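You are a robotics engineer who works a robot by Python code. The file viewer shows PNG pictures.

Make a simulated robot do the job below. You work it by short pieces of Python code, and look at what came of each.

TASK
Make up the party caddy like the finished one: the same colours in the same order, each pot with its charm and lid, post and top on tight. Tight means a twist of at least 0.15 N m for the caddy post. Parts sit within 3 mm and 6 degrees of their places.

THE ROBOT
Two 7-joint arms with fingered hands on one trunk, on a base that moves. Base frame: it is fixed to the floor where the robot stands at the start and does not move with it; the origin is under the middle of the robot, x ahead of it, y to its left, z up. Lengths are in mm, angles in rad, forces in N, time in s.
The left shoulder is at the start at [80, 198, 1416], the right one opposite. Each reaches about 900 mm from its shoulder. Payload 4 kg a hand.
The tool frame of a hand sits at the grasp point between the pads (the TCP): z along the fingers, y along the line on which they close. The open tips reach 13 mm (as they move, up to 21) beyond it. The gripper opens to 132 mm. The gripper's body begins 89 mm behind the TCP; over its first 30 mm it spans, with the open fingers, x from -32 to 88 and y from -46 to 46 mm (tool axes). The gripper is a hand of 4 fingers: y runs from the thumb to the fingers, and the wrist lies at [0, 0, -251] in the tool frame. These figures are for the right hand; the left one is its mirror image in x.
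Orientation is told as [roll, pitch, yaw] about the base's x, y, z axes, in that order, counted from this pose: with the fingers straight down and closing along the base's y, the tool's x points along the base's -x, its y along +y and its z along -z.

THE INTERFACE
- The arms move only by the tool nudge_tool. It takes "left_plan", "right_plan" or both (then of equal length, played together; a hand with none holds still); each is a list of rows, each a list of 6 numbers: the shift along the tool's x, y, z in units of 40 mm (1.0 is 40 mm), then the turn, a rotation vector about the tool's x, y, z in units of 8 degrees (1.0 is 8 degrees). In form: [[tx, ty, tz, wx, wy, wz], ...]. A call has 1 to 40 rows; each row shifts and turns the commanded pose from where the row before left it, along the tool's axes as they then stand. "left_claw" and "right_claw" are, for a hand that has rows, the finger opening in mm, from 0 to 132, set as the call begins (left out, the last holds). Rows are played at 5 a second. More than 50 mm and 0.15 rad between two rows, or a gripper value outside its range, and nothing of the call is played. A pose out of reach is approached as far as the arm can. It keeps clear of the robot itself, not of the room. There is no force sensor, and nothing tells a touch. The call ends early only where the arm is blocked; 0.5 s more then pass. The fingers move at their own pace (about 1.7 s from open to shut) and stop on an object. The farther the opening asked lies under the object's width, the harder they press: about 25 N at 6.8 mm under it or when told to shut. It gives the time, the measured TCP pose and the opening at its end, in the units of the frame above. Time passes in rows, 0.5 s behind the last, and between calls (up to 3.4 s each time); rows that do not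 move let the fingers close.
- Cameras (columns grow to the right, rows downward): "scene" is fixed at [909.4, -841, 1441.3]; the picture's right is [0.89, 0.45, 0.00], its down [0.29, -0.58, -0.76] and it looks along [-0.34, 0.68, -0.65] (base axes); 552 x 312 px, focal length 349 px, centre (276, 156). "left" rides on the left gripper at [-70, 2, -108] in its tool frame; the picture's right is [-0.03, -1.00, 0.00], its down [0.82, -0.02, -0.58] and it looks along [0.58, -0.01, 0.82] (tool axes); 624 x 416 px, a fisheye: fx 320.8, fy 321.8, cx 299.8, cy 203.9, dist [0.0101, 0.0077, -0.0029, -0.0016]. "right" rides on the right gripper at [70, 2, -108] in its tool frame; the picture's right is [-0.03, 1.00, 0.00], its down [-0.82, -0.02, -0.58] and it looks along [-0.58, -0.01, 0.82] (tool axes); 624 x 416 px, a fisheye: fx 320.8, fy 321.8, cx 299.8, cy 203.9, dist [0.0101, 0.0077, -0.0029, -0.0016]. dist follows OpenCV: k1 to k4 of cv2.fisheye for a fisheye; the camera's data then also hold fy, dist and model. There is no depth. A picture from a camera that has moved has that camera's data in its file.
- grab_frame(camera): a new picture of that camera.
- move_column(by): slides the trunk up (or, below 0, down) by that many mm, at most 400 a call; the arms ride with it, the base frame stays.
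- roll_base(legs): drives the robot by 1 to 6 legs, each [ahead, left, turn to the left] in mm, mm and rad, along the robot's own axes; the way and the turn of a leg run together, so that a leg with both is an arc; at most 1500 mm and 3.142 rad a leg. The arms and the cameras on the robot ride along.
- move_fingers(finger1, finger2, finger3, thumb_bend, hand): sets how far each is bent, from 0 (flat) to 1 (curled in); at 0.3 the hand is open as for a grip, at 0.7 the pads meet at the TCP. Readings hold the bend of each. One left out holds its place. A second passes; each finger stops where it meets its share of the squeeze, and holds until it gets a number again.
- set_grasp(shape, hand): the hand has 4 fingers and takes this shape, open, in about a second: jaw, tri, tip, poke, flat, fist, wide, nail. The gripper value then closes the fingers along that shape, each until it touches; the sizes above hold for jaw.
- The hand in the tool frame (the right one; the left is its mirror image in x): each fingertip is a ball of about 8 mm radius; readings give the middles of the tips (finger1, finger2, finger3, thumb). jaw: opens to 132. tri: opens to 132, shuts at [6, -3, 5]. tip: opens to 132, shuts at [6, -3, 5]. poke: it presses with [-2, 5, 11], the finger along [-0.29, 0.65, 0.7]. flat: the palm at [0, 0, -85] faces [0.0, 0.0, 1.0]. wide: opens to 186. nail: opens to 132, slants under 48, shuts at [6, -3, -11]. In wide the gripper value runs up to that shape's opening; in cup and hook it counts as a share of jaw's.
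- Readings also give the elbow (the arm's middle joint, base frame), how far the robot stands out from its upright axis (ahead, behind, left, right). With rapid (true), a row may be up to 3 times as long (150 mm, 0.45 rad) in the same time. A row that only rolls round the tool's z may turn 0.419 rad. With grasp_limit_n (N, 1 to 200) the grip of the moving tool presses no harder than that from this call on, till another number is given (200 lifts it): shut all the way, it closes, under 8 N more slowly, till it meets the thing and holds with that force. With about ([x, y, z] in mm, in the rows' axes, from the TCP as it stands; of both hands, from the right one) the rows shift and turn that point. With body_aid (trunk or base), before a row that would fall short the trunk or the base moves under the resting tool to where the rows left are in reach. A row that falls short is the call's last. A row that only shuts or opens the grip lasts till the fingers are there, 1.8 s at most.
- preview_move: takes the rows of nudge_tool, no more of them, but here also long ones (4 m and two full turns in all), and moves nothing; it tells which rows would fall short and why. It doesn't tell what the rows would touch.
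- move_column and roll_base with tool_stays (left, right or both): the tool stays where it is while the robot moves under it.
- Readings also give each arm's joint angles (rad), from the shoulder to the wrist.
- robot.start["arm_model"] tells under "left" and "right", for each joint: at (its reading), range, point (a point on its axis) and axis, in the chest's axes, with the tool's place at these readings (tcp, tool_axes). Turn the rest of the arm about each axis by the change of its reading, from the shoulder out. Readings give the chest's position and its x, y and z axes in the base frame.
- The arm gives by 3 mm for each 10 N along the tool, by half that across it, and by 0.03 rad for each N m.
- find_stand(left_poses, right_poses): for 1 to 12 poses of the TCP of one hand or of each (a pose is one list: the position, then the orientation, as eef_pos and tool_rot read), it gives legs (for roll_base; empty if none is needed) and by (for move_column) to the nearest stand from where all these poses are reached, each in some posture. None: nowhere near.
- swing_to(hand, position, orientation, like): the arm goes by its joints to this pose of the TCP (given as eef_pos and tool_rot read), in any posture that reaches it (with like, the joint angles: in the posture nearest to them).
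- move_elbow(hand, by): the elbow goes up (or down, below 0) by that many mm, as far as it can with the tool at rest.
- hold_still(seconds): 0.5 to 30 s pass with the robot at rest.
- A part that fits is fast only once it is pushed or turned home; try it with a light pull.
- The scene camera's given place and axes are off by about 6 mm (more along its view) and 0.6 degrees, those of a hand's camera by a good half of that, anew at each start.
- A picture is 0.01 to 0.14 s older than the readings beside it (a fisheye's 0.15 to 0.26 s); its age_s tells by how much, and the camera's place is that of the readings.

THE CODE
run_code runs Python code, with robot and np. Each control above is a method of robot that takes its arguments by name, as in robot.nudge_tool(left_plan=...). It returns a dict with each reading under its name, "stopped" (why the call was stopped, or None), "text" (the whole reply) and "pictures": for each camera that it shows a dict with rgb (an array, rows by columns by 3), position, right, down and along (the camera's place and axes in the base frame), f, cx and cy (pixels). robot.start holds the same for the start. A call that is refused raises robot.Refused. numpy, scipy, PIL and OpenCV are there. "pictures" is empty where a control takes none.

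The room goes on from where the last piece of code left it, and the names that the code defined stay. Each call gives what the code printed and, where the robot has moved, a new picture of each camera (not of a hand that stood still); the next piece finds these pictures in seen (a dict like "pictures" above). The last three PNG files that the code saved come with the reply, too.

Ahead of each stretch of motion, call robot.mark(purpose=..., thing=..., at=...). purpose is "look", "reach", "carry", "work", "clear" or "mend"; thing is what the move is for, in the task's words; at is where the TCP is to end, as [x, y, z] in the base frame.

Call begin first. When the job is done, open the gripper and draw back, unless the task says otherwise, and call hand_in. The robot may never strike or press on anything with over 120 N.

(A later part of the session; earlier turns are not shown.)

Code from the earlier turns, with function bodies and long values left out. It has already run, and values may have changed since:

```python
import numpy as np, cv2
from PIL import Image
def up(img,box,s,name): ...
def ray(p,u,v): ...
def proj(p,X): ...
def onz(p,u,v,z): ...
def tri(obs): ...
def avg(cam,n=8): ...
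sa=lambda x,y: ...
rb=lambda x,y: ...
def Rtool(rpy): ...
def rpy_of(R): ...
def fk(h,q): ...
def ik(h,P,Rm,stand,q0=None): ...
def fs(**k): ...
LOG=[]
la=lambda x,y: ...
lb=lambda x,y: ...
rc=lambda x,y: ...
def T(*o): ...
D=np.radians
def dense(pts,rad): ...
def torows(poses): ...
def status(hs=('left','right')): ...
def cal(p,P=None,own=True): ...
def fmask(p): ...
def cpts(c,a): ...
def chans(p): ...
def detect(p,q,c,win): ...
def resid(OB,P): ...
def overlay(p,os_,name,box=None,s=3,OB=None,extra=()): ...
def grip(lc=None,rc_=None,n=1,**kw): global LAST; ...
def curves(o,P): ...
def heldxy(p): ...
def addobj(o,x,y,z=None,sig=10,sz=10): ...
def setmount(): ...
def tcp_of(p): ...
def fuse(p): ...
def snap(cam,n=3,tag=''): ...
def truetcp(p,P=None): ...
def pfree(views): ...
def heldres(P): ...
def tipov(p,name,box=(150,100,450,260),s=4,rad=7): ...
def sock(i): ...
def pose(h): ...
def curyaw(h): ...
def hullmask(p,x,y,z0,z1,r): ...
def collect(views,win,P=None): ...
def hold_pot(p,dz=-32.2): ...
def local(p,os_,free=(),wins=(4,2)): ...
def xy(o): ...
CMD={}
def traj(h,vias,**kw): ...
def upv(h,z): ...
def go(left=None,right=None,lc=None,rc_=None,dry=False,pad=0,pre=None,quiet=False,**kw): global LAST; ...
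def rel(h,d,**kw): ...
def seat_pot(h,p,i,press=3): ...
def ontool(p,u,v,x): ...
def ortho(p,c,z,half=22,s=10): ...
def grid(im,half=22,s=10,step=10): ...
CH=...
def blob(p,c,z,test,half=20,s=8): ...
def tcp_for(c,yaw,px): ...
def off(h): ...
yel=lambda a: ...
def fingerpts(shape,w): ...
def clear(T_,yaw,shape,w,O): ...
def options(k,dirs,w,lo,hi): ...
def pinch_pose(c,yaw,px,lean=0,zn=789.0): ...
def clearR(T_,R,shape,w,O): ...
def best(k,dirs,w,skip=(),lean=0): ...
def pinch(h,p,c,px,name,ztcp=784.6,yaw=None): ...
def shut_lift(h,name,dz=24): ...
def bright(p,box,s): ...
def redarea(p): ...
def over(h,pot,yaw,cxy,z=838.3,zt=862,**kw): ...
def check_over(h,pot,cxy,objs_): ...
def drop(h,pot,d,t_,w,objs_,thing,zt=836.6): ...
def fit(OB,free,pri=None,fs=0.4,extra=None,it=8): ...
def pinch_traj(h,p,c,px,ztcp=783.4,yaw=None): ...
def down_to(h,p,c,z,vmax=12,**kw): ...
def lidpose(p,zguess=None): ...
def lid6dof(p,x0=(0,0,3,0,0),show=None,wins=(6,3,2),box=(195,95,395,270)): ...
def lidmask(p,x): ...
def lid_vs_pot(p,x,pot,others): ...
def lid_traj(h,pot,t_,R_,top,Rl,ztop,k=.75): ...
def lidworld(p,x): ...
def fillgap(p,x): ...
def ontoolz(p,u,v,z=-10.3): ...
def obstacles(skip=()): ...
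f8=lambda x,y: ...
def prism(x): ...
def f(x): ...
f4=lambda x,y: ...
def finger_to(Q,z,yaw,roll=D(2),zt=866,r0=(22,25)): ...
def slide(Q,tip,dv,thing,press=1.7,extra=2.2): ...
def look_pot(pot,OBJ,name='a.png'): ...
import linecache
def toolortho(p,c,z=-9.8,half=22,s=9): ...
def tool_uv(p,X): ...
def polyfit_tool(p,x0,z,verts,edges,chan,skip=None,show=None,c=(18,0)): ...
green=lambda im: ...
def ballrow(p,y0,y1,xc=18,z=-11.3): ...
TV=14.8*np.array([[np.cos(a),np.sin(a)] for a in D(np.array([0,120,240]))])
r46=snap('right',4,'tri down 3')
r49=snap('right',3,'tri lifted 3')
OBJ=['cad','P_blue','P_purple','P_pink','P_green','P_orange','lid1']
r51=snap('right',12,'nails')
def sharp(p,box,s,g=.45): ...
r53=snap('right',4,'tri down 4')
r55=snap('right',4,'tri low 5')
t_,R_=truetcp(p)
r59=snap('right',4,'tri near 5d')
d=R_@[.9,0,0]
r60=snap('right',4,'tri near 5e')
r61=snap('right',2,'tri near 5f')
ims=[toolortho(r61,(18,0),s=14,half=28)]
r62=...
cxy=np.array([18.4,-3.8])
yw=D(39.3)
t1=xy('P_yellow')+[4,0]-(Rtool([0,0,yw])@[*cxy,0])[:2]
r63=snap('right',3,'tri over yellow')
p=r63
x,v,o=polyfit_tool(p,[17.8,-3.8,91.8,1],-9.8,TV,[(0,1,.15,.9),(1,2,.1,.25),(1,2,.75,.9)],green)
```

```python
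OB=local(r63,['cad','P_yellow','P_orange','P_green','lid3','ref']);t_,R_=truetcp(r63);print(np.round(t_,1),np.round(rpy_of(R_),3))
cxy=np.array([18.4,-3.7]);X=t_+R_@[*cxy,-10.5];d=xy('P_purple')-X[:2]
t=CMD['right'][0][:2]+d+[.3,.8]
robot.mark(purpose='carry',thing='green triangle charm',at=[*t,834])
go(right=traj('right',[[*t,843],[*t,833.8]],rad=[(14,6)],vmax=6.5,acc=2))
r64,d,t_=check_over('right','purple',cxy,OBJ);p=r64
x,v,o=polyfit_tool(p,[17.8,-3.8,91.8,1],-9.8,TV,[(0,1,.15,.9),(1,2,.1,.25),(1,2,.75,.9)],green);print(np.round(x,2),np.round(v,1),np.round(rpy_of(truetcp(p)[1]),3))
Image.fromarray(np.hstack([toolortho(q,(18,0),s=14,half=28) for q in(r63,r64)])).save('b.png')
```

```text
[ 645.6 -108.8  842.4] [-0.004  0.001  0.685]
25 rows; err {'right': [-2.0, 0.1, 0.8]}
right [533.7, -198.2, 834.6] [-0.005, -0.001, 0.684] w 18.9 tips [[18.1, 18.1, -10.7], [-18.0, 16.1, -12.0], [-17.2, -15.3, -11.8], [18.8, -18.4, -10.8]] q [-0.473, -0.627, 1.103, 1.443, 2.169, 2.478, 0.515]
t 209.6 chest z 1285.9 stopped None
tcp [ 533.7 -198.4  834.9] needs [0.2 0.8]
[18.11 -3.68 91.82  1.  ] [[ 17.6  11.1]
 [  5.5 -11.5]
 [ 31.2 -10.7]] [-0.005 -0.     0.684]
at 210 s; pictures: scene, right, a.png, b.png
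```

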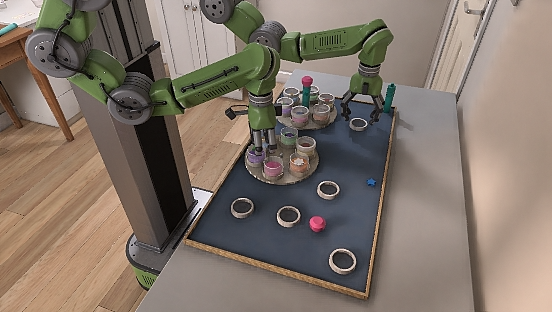

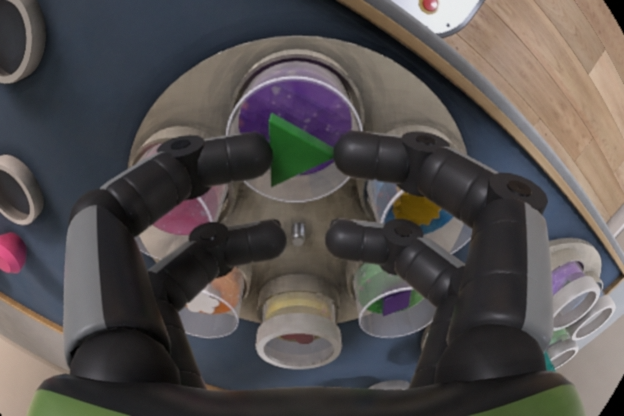

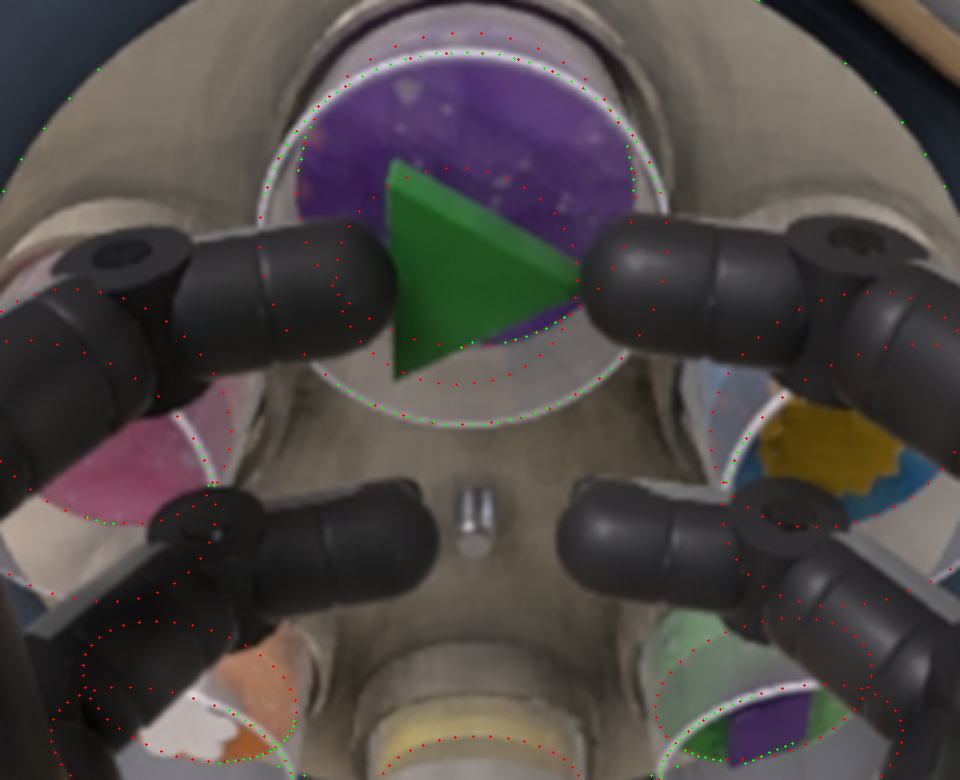

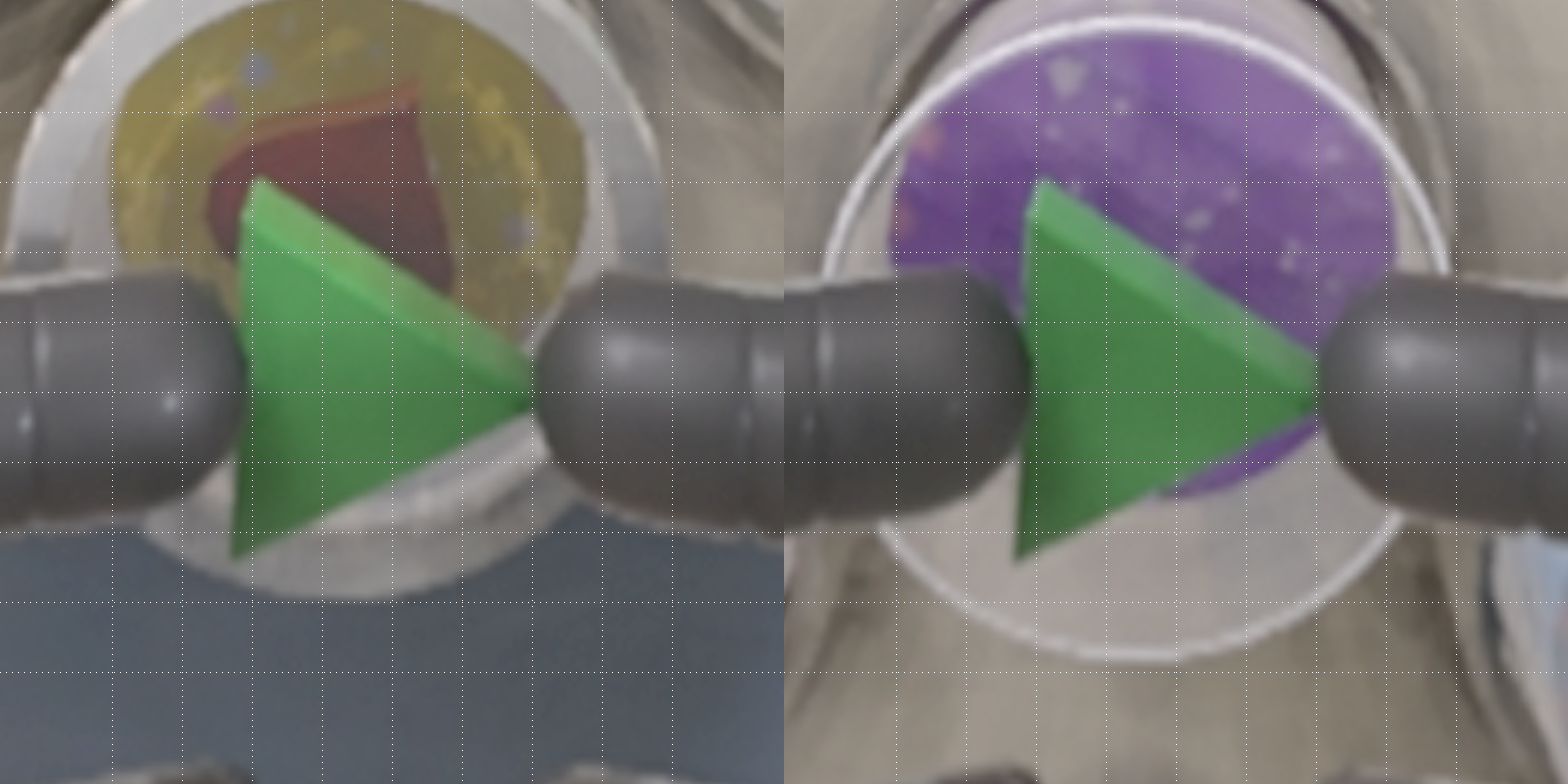

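```python
robot.mark(purpose='clear',thing='green triangle charm',at=[float(x) for x in CMD['right'][0]])
grip(rc_=32,n=2,grasp_limit_n=8)
r65=snap('right',4,'dropped purple');p=r65;OB=local(p,OBJ)
Image.fromarray(np.hstack([bright(p,(220,40,380,200),4),grid(ortho(p,xy('P_purple'),825.8,32,10),32,10,10)])).save('a.png')
```

```text
right [533.7, -198.4, 834.8] [-0.003, 0.001, 0.684] w 31.1 tips [[18.0, 24.1, -10.7], [-18.9, 23.8, -11.0], [-17.5, -22.4, -11.3], [19.2, -24.2, -11.2]] q [-0.473, -0.627, 1.103, 1.443, 2.169, 2.48, 0.513]
t 211.2 chest z 1284.1 stopped None
at 211 s; pictures: scene, right, a.png
```

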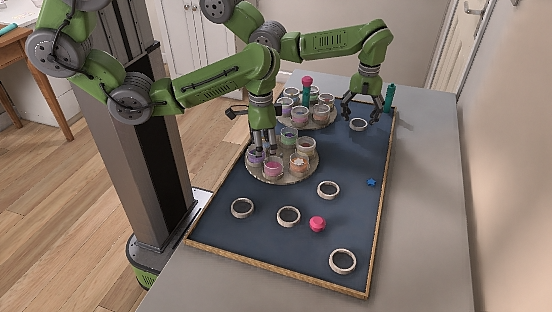

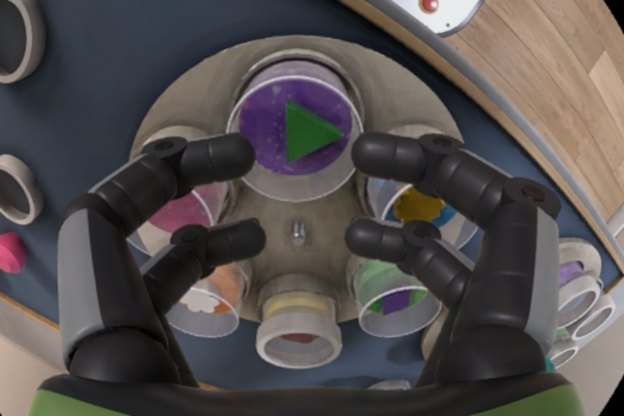

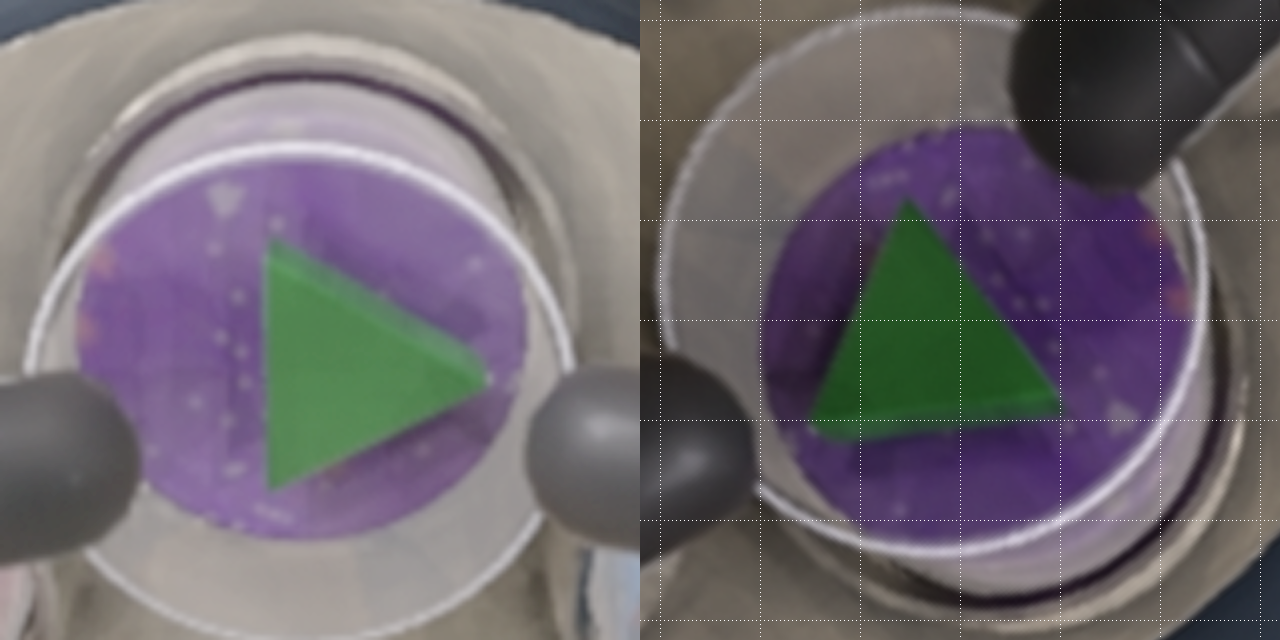

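```python
for i,p in enumerate(LOG):
    if 96<=i<=106: print(i,p['cam'],p.get('tag'),p['r']['time_s'],np.round(truetcp(p)[0],1) if p['cam']!='scene' else '',p['r'].get('right_fingertips',[0])[0])
ids={p.get('tag'):i for i,p in enumerate(LOG)}
G=lambda i,k:grid(ortho(LOG[i],xy('P_'+k),825.8,30,8),30,8,10)
Image.fromarray(np.vstack([np.hstack([G(ids['finger over diamond'],'green'),G(ids['slid green'],'green'),G(ids['finger over sun'],'green'),G(ids['tri over yellow'],'green')]),np.hstack([G(ids['finger over sun'],'blue'),G(ids['slid blue'],'blue'),G(ids['sun after'],'blue'),G(ids['tri over yellow'],'blue')])])).save('a.png')
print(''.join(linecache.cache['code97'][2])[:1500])
```

```text
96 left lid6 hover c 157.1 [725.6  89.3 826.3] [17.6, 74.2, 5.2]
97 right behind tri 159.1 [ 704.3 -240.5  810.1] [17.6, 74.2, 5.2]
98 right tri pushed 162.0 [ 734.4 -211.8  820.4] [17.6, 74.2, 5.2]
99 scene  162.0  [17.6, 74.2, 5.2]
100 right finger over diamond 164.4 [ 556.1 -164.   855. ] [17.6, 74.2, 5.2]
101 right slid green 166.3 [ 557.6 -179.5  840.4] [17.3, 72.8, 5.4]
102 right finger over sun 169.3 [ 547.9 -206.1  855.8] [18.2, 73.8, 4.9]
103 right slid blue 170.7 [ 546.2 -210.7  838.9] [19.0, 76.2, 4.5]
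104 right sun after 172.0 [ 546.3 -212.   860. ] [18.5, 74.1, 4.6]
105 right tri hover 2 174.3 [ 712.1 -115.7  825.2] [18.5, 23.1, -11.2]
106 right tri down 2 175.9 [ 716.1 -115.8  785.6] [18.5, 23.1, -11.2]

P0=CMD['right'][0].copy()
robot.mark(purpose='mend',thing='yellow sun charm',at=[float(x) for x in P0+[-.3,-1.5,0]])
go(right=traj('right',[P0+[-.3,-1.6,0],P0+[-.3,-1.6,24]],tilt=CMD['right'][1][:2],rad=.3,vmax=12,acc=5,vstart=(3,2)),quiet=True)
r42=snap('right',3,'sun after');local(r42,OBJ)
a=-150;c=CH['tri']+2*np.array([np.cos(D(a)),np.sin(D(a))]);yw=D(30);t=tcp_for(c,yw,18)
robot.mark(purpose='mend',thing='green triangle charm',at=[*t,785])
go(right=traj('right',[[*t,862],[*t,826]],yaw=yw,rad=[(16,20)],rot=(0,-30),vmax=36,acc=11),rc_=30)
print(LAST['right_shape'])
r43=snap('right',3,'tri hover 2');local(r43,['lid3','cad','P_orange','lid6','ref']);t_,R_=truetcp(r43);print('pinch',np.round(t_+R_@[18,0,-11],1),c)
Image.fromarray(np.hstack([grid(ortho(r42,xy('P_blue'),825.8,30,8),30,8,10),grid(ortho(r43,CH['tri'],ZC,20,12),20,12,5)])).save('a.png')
at 211 s; pictures: a.png
```

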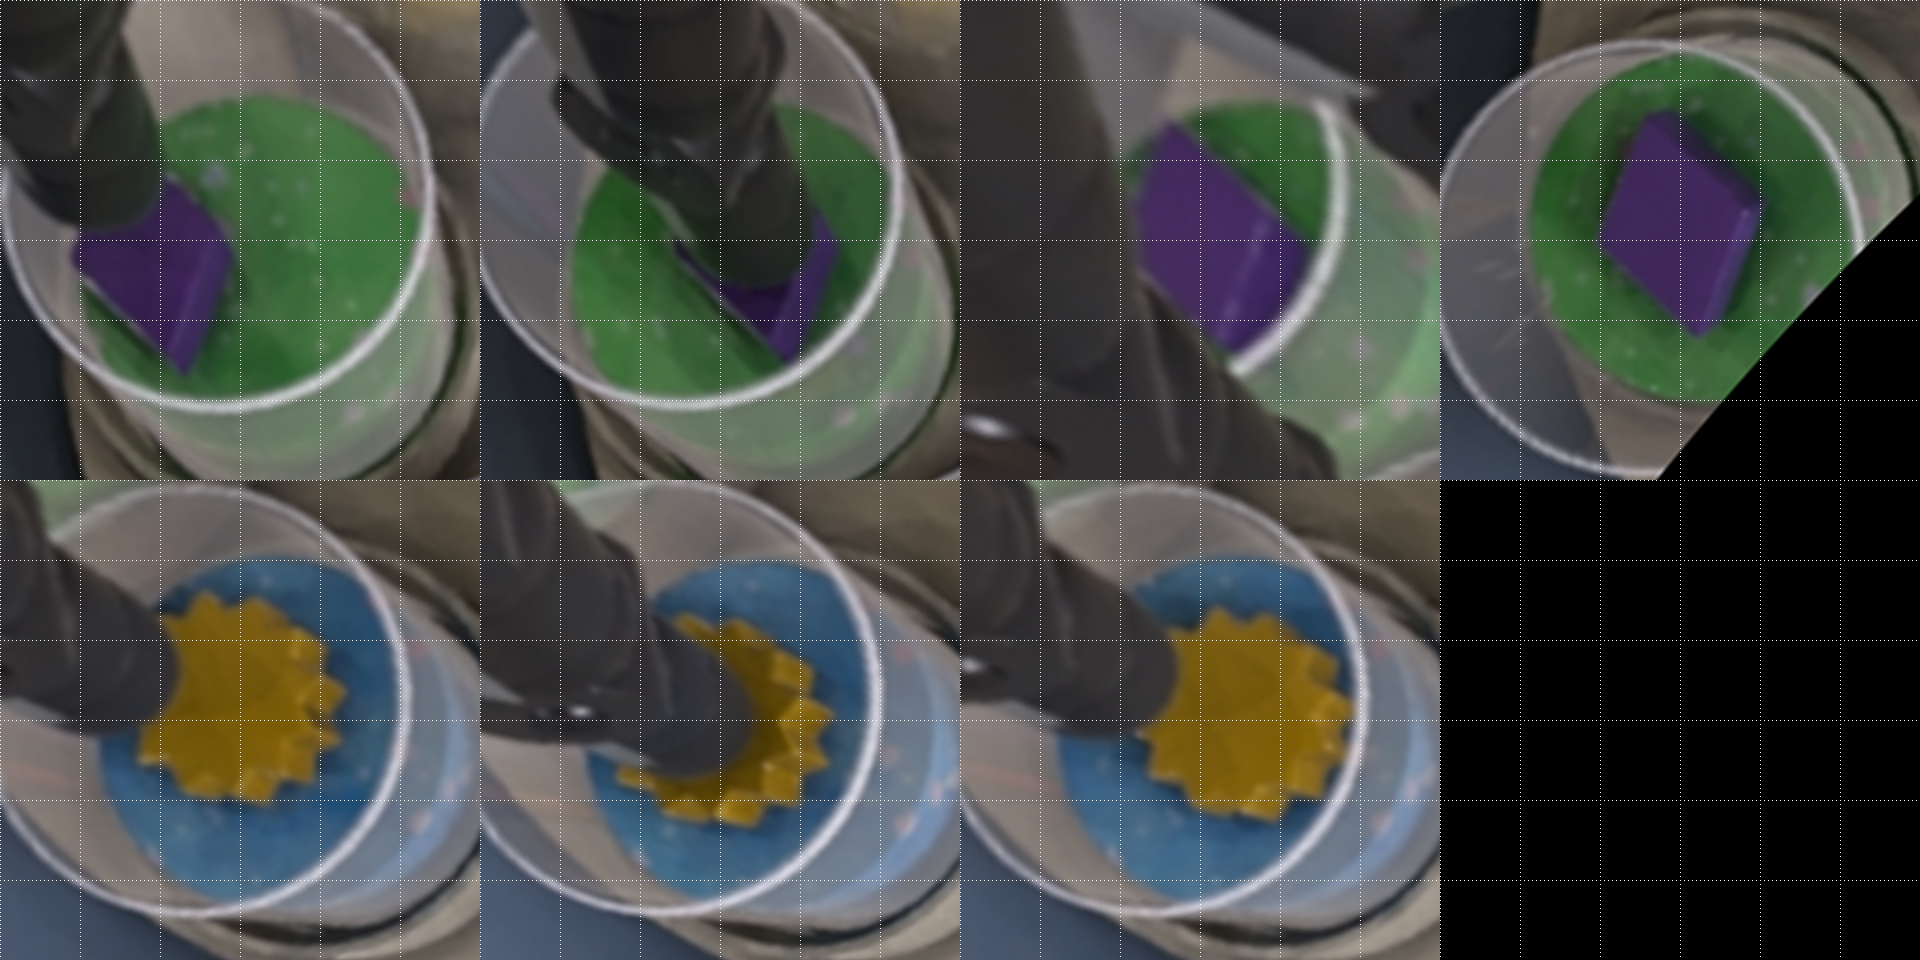

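```python
ims=[]
for q in(r46,r49,r53,r55):
    ims.append(grid((255*(ortho(q,CH['star'],795.6,30,8)/255.)**.6).astype(np.uint8),30,8,10))
Image.fromarray(np.hstack(ims)).save('a.png')
CH['tri']=xy('P_purple')
```

```text
at 211 s; pictures: a.png
```

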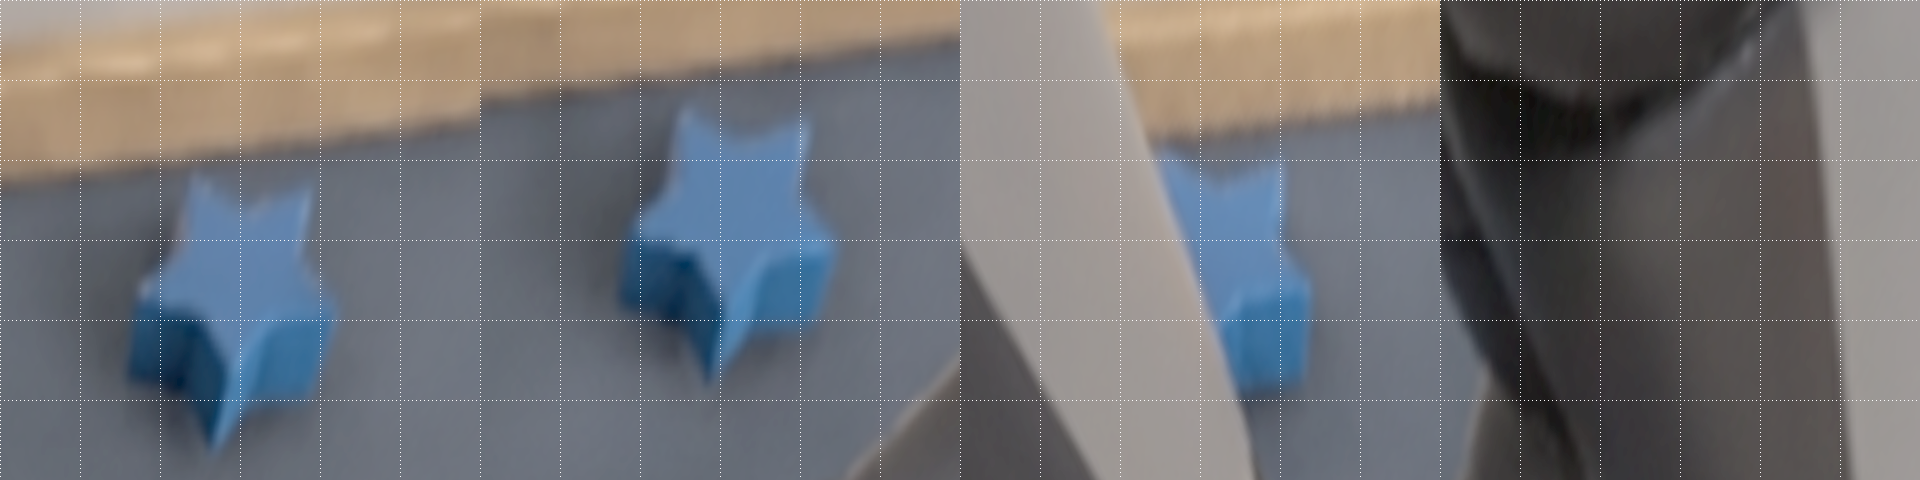

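```python
yw=D(7.7);c=np.array([832.3,-149.5])+1.3*np.array([np.cos(D(98)),np.sin(D(98))])
T_=np.r_[tcp_for(c,yw,-18)+[1.8,-1],804]
O=obstacles(('star',));print([clearR([*(T_[:2]-[1.8,-1]),z],Rtool([0,0,yw]),'nail',w,O) for z,w in((785,32),(785,12),(803,32))])
robot.mark(purpose='reach',thing='blue star charm',at=[*T_[:2],785])
go(right=traj('right',[upv('right',858),[T_[0],T_[1],858],T_],yaw=yw,rad=[(12,25),(50,30)],rot=(15,-30),vmax=42,acc=11),rc_=31,grasp_limit_n=5)
r66=snap('right',4,'star hover');p=r66;OB=local(p,['cad','P_yellow','P_orange','lid3']);t_,R_=truetcp(p);print(np.round(t_,1),np.round(p['t'],1))
Image.fromarray(toolortho(p,(-18,0),p['t'][2]-795.6,half=28,s=14)).save('a.png')
```

```text
[(16.2, 'rim'), (16.2, 'rim'), (22.0, 'rim')]
12 rows; err {'right': [-1.5, 3.1, -1.8]}
right [814.6, -148.5, 802.2] [0.0, 0.002, 0.139] w 31.2 tips [[18.0, 24.1, -10.7], [-18.9, 23.8, -11.0], [-17.5, -22.4, -11.3], [19.2, -24.2, -11.2]] q [-0.271, 0.771, 0.192, 0.602, 2.529, 1.902, 1.213]
t 214.8 chest z 1278.6 stopped None
[ 813.5 -149.1  802.6] [ 814.2 -148.8  802.7]
at 215 s; pictures: scene, right, a.png
```

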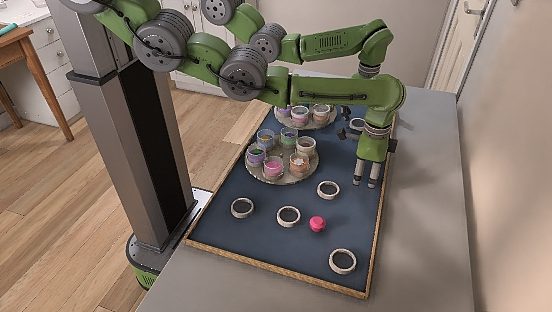

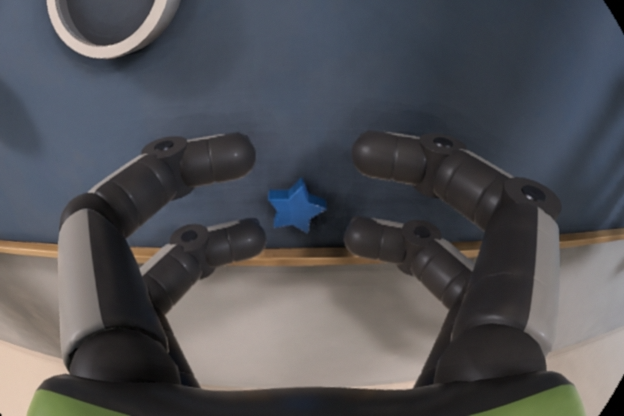

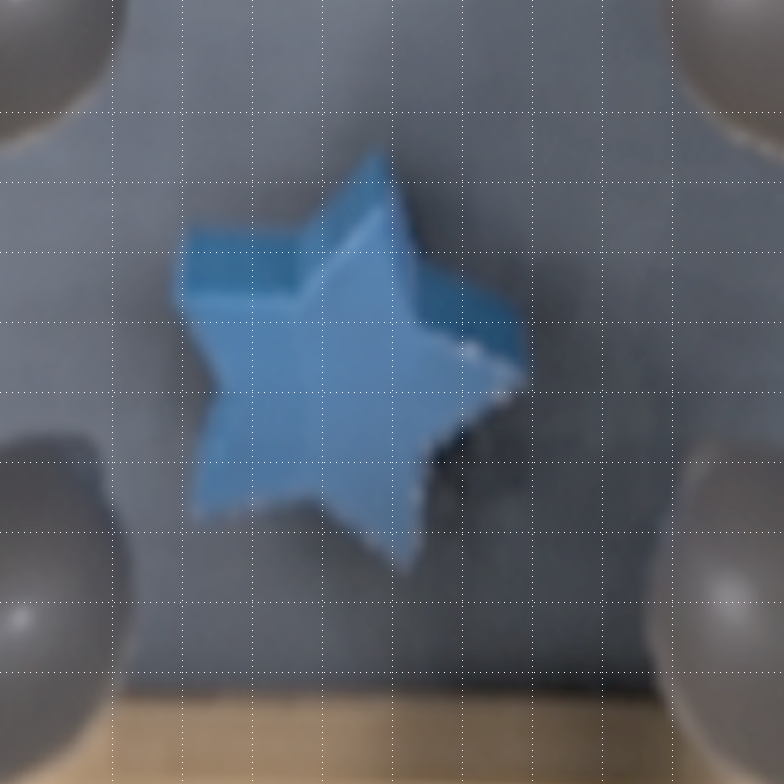

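```python
SV=np.array([(14.0 if k%2==0 else 7.7)*np.array([np.cos(D(36*k)),np.sin(D(36*k))]) for k in range(10)])
blue=lambda im:im[...,2]-im[...,0]
SE=[(k,(k+1)%10,.15,.85) for k in(0,1,2,3,4,5)]
p=r66;x,v,o=polyfit_tool(p,[-18.2,-3.8,85.3,1],p['t'][2]-795.6,SV,SE,blue,c=(-18,0));print(np.round(x,2),np.round(v[0],2))
Image.fromarray(np.hstack([o,toolortho(r51,(-18,0),-11.1,s=14),toolortho(r51,(18,0),-11.1,s=14)])).save('a.png')
```

```text
[-17.72  -4.01  85.92   1.  ] [-16.72   9.99]
at 215 s; pictures: a.png
```

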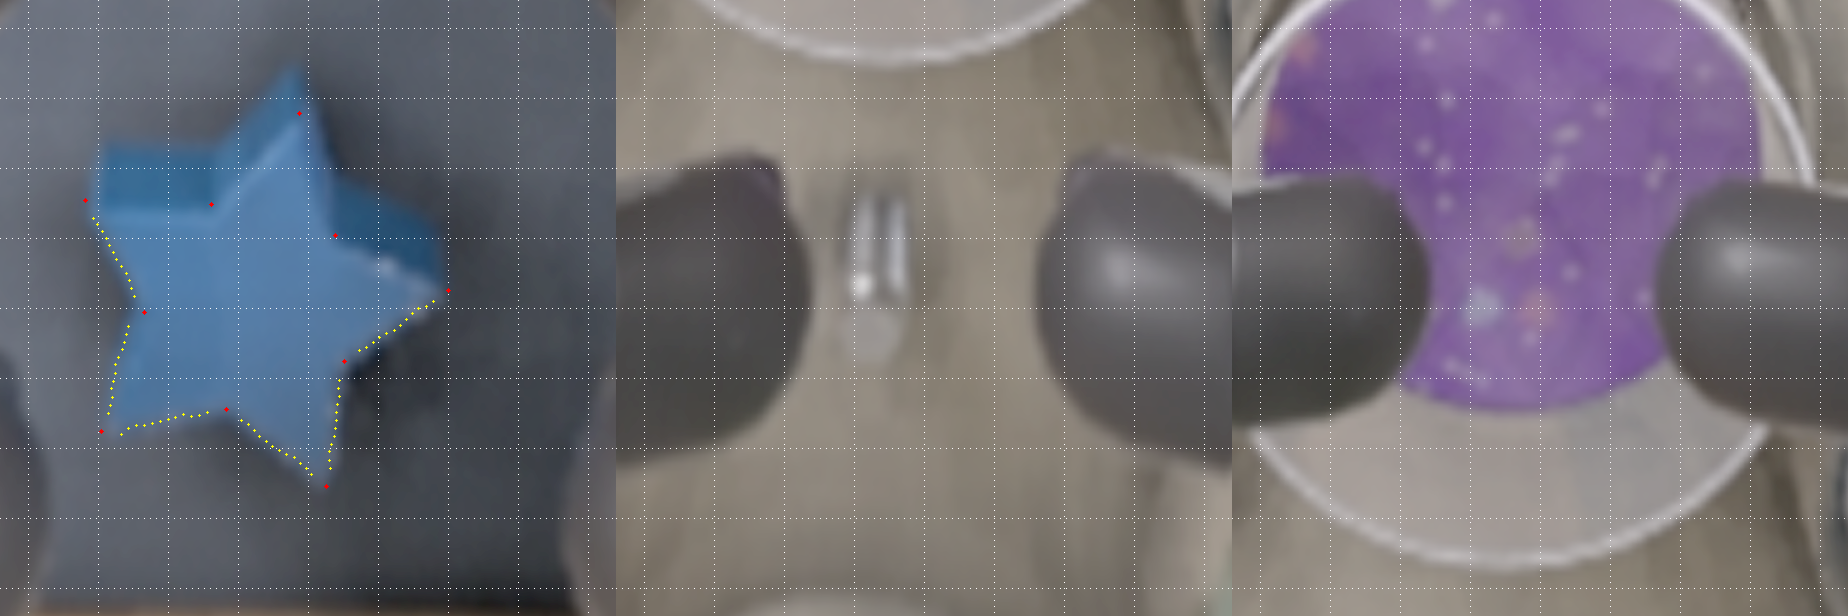

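```python
y0=CMD['right'][1][2];y1=y0+D(4.4)
cw=CMD['right'][0]+Rtool([0,0,y0+D(.3)])@[-17.8,-3.9,0]
T_=cw-Rtool([0,0,y1+D(.3)])@[-16.9,-1.6,0];T_[2]=785.3
robot.mark(purpose='reach',thing='blue star charm',at=[float(x) for x in T_])
go(right=traj('right',[[T_[0],T_[1],798],T_],yaw=y1,rad=3,vmax=7,acc=4,vend=(4,3),rot=(0,.4)))
r67=snap('right',4,'star down');p=r67
x,v,o=polyfit_tool(p,[-17.5,-1.6,90,1],-9.8,SV,SE,blue,c=(-18,0));print(np.round(x,2),np.round(v[0],2),np.round(p['t'],1))
Image.fromarray(np.hstack([o,toolortho(p,(-18,0),s=11,half=28)])).save('a.png')
```

```text
5 rows; err {'right': [-0.6, 2.3, -1.0]}
right [816.8, -152.8, 784.3] [-0.002, 0.002, 0.212] w 31.3 tips [[18.0, 24.1, -10.7], [-18.9, 23.8, -11.0], [-17.5, -22.4, -11.3], [19.2, -24.2, -11.2]] q [-0.264, 0.81, 0.134, 0.56, 2.569, 1.819, 1.178]
t 216.8 chest z 1278.7 stopped None
[-15.98  -1.51  89.13   0.98] [-15.77  12.17] [ 816.8 -152.8  784.6]
at 217 s; pictures: scene, right, a.png
```

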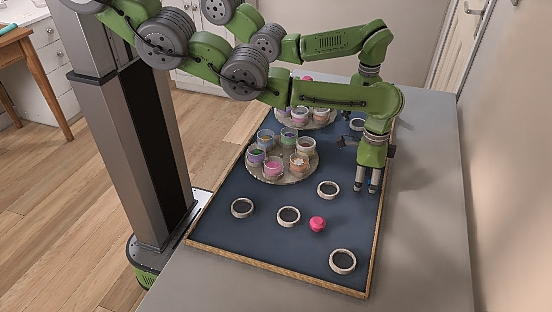

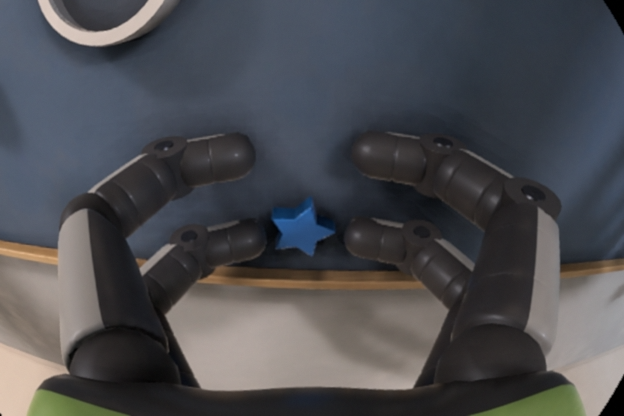

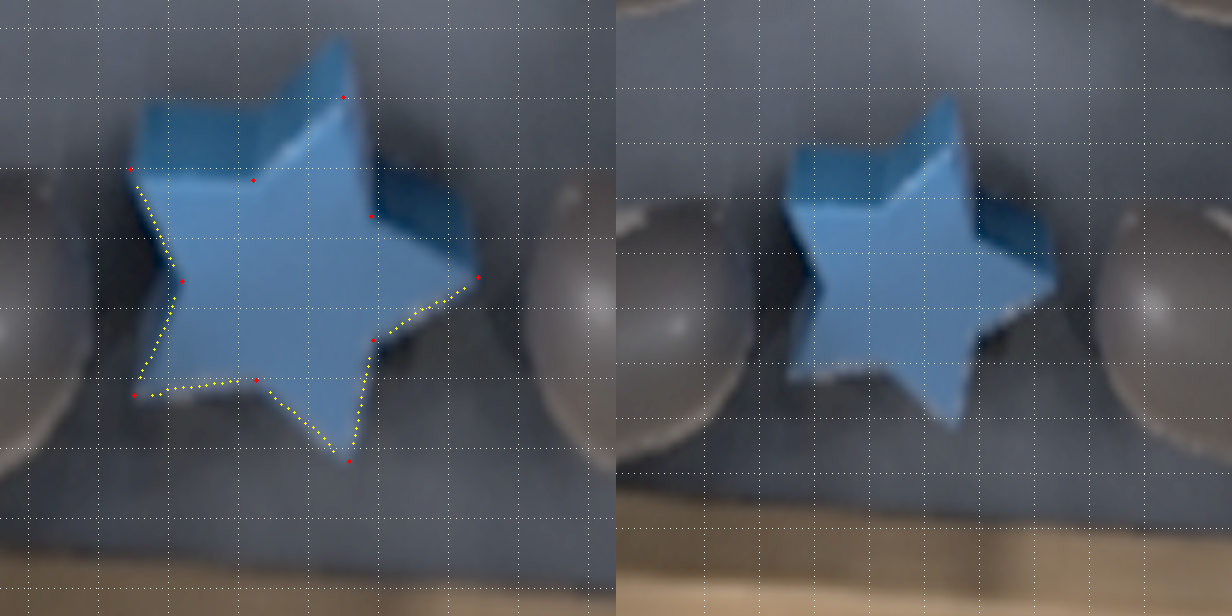

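```python
robot.mark(purpose='reach',thing='blue star charm',at=[float(x) for x in CMD['right'][0]+[0,0,-2]])
go(right=rel('right',[-.3,0,-2.0],vmax=3,acc=4),pad=1)
r68=snap('right',4,'star down b');p=r68
x,v,o=polyfit_tool(p,[-17,-1.6,89.5,1],-9.8,SV,SE,blue,c=(-18,0));print(np.round(x,2),np.round(v[0],2),np.round(p['t'],1))
Image.fromarray(np.hstack([toolortho(q,(-18,0),s=14,half=28) for q in(r67,r68)])).save('a.png')
```

```text
1 rows; err {'right': [-0.3, 2.5, 1.0]}
right [816.8, -152.6, 784.3] [-0.002, 0.002, 0.212] w 31.6 tips [[18.0, 24.1, -10.7], [-18.9, 23.8, -11.0], [-17.5, -22.4, -11.3], [19.2, -24.2, -11.2]] q [-0.264, 0.817, 0.127, 0.555, 2.573, 1.812, 1.18]
t 217.3 chest z 1279.0 stopped None
[-16.79  -1.47  89.2    0.98] [-16.6   12.27] [ 816.8 -152.6  784.6]
at 217 s; pictures: scene, a.png
```

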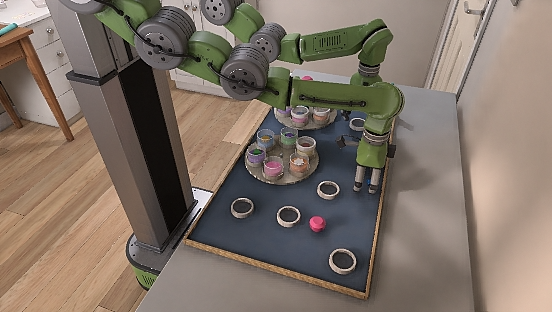

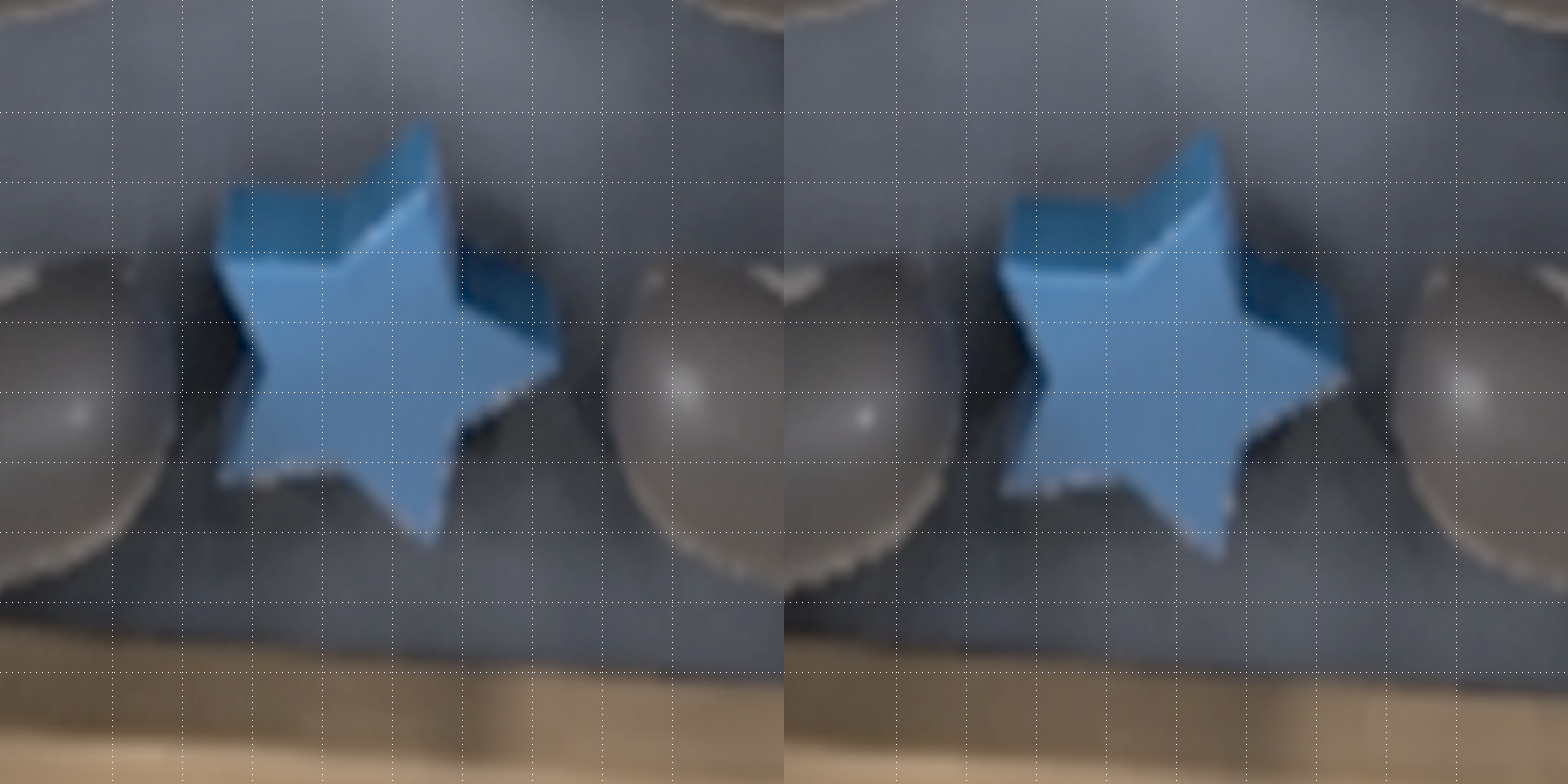

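```python
robot.mark(purpose='reach',thing='blue star charm',at=[float(x) for x in CMD['right'][0]])
grip(rc_=26.5,n=1,grasp_limit_n=4)
r69=snap('right',4,'star near');p=r69
x,v,o=polyfit_tool(p,[-17,-1.6,89.5,1],-9.8,SV,SE,blue,c=(-18,0));print(np.round(x,2),np.round(v[0],2),np.round(p['t'],1))
Image.fromarray(np.hstack([toolortho(q,(-18,0),s=14,half=28) for q in(r68,r69)])).save('a.png')
```

```text
right [817.0, -152.5, 782.8] [-0.001, 0.004, 0.217] w 25.5 tips [[17.9, 17.9, -12.2], [-18.5, 19.2, -13.3], [-18.1, -17.5, -11.3], [19.7, -19.7, -12.0]] q [-0.264, 0.82, 0.122, 0.55, 2.574, 1.806, 1.175]
t 218.2 chest z 1279.6 stopped None
[-15.67  -0.4   79.43   1.  ] [-13.11  13.3 ] [ 817.1 -152.4  783.4]
at 218 s; pictures: scene, right, a.png
```

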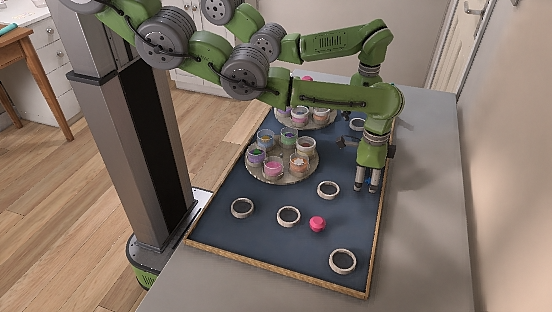

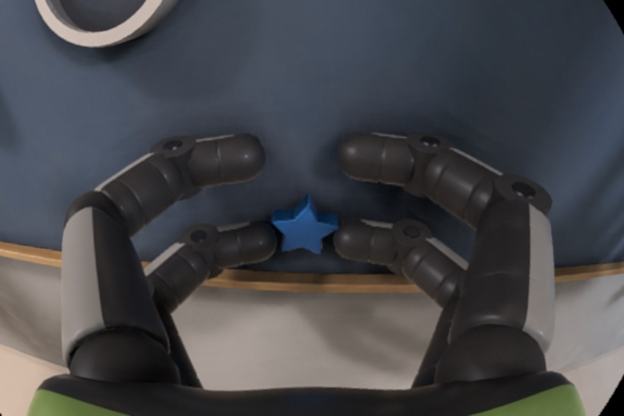

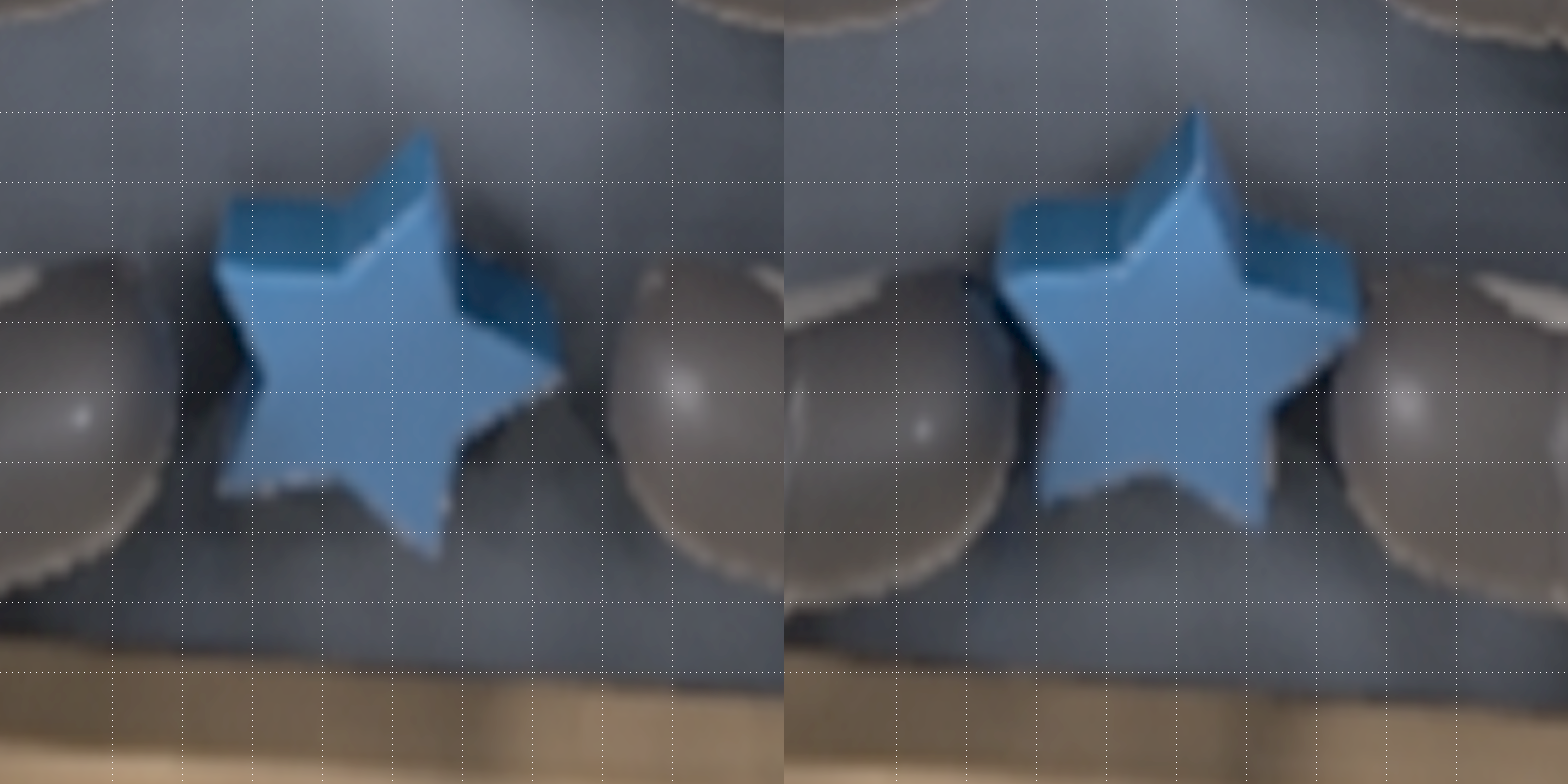

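```python
robot.mark(purpose='reach',thing='blue star charm',at=[float(x) for x in CMD['right'][0]])
grip(rc_=14,n=4,grasp_limit_n=3)
r70=snap('right',4,'star pinched');p=r70
Image.fromarray(np.hstack([toolortho(q,(-15,0),s=14,half=28) for q in(r69,r70)])).save('a.png')
```

```text
right [816.5, -152.9, 784.0] [-0.002, 0.002, 0.217] w 19.4 tips [[17.8, 14.4, -11.9], [-17.8, 16.3, -11.8], [-18.1, -17.5, -11.3], [18.8, -16.2, -11.4]] q [-0.265, 0.817, 0.126, 0.555, 2.574, 1.808, 1.176]
t 219.5 chest z 1279.7 stopped None
at 220 s; pictures: scene, right, a.png
```

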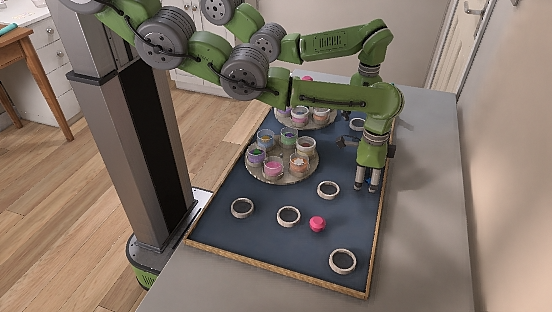

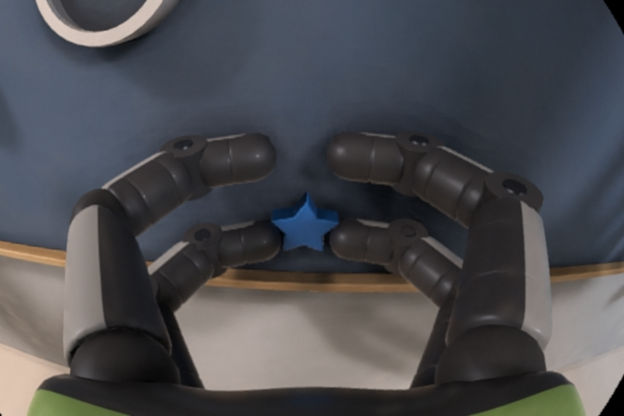

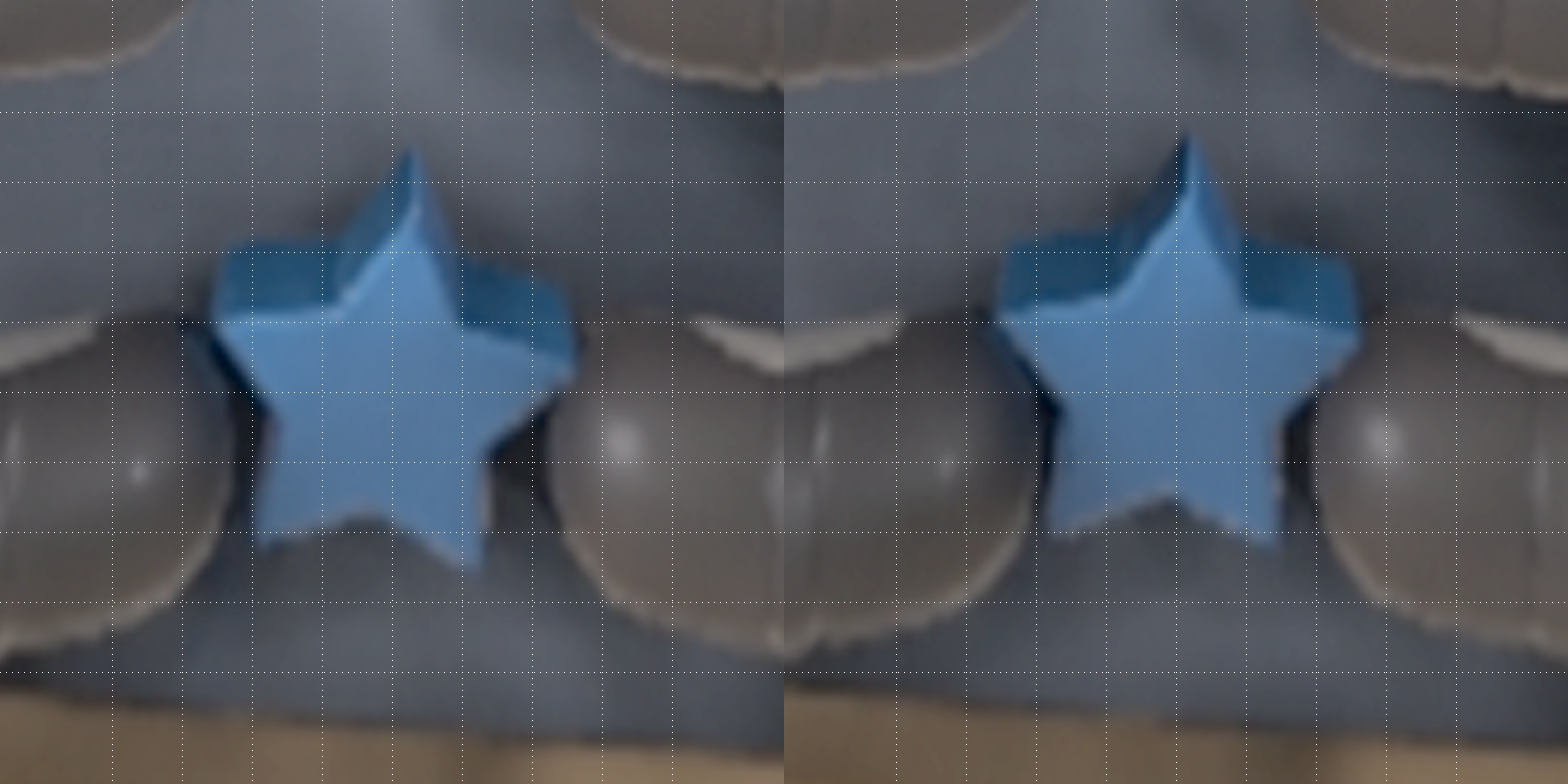

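```python
robot.mark(purpose='carry',thing='blue star charm',at=[*CMD['right'][0][:2],812])
go(right=rel('right',[0,0,28],vmax=6.5,acc=2.5))
r71=snap('right',4,'star lifted');p=r71
SE2=[(k,(k+1)%10,.15,.85) for k in(3,4,5,6)]+[(0,1,.2,.8),(9,0,.2,.8),(1,2,.2,.8),(8,9,.2,.8)][:0]
for q in(r70,r71):
    x,v,o=polyfit_tool(q,[-14.8,0,3,1],-9.8,SV,SE2,blue,c=(-15,0));print(np.round(x,2),np.round(q['t'],1))
Image.fromarray(np.hstack([toolortho(q,(-15,0),s=14,half=28) for q in(r70,r71)])).save('a.png')
```

```text
6 rows; err {'right': [-0.9, 2.9, 0.2]}
right [816.2, -152.2, 811.5] [-0.002, 0.003, 0.219] w 18.6 tips [[17.8, 14.4, -11.9], [-18.2, 16.9, -10.8], [-18.5, -17.2, -11.3], [18.8, -16.2, -11.4]] q [-0.264, 0.749, 0.23, 0.614, 2.506, 1.946, 1.107]
t 221.0 chest z 1279.6 stopped None
[-14.35  -0.46   2.93   1.  ] [ 816.4 -152.8  784.4]
[-13.64  -0.3    3.36   0.97] [ 816.4 -152.   811.6]
at 221 s; pictures: scene, right, a.png
```

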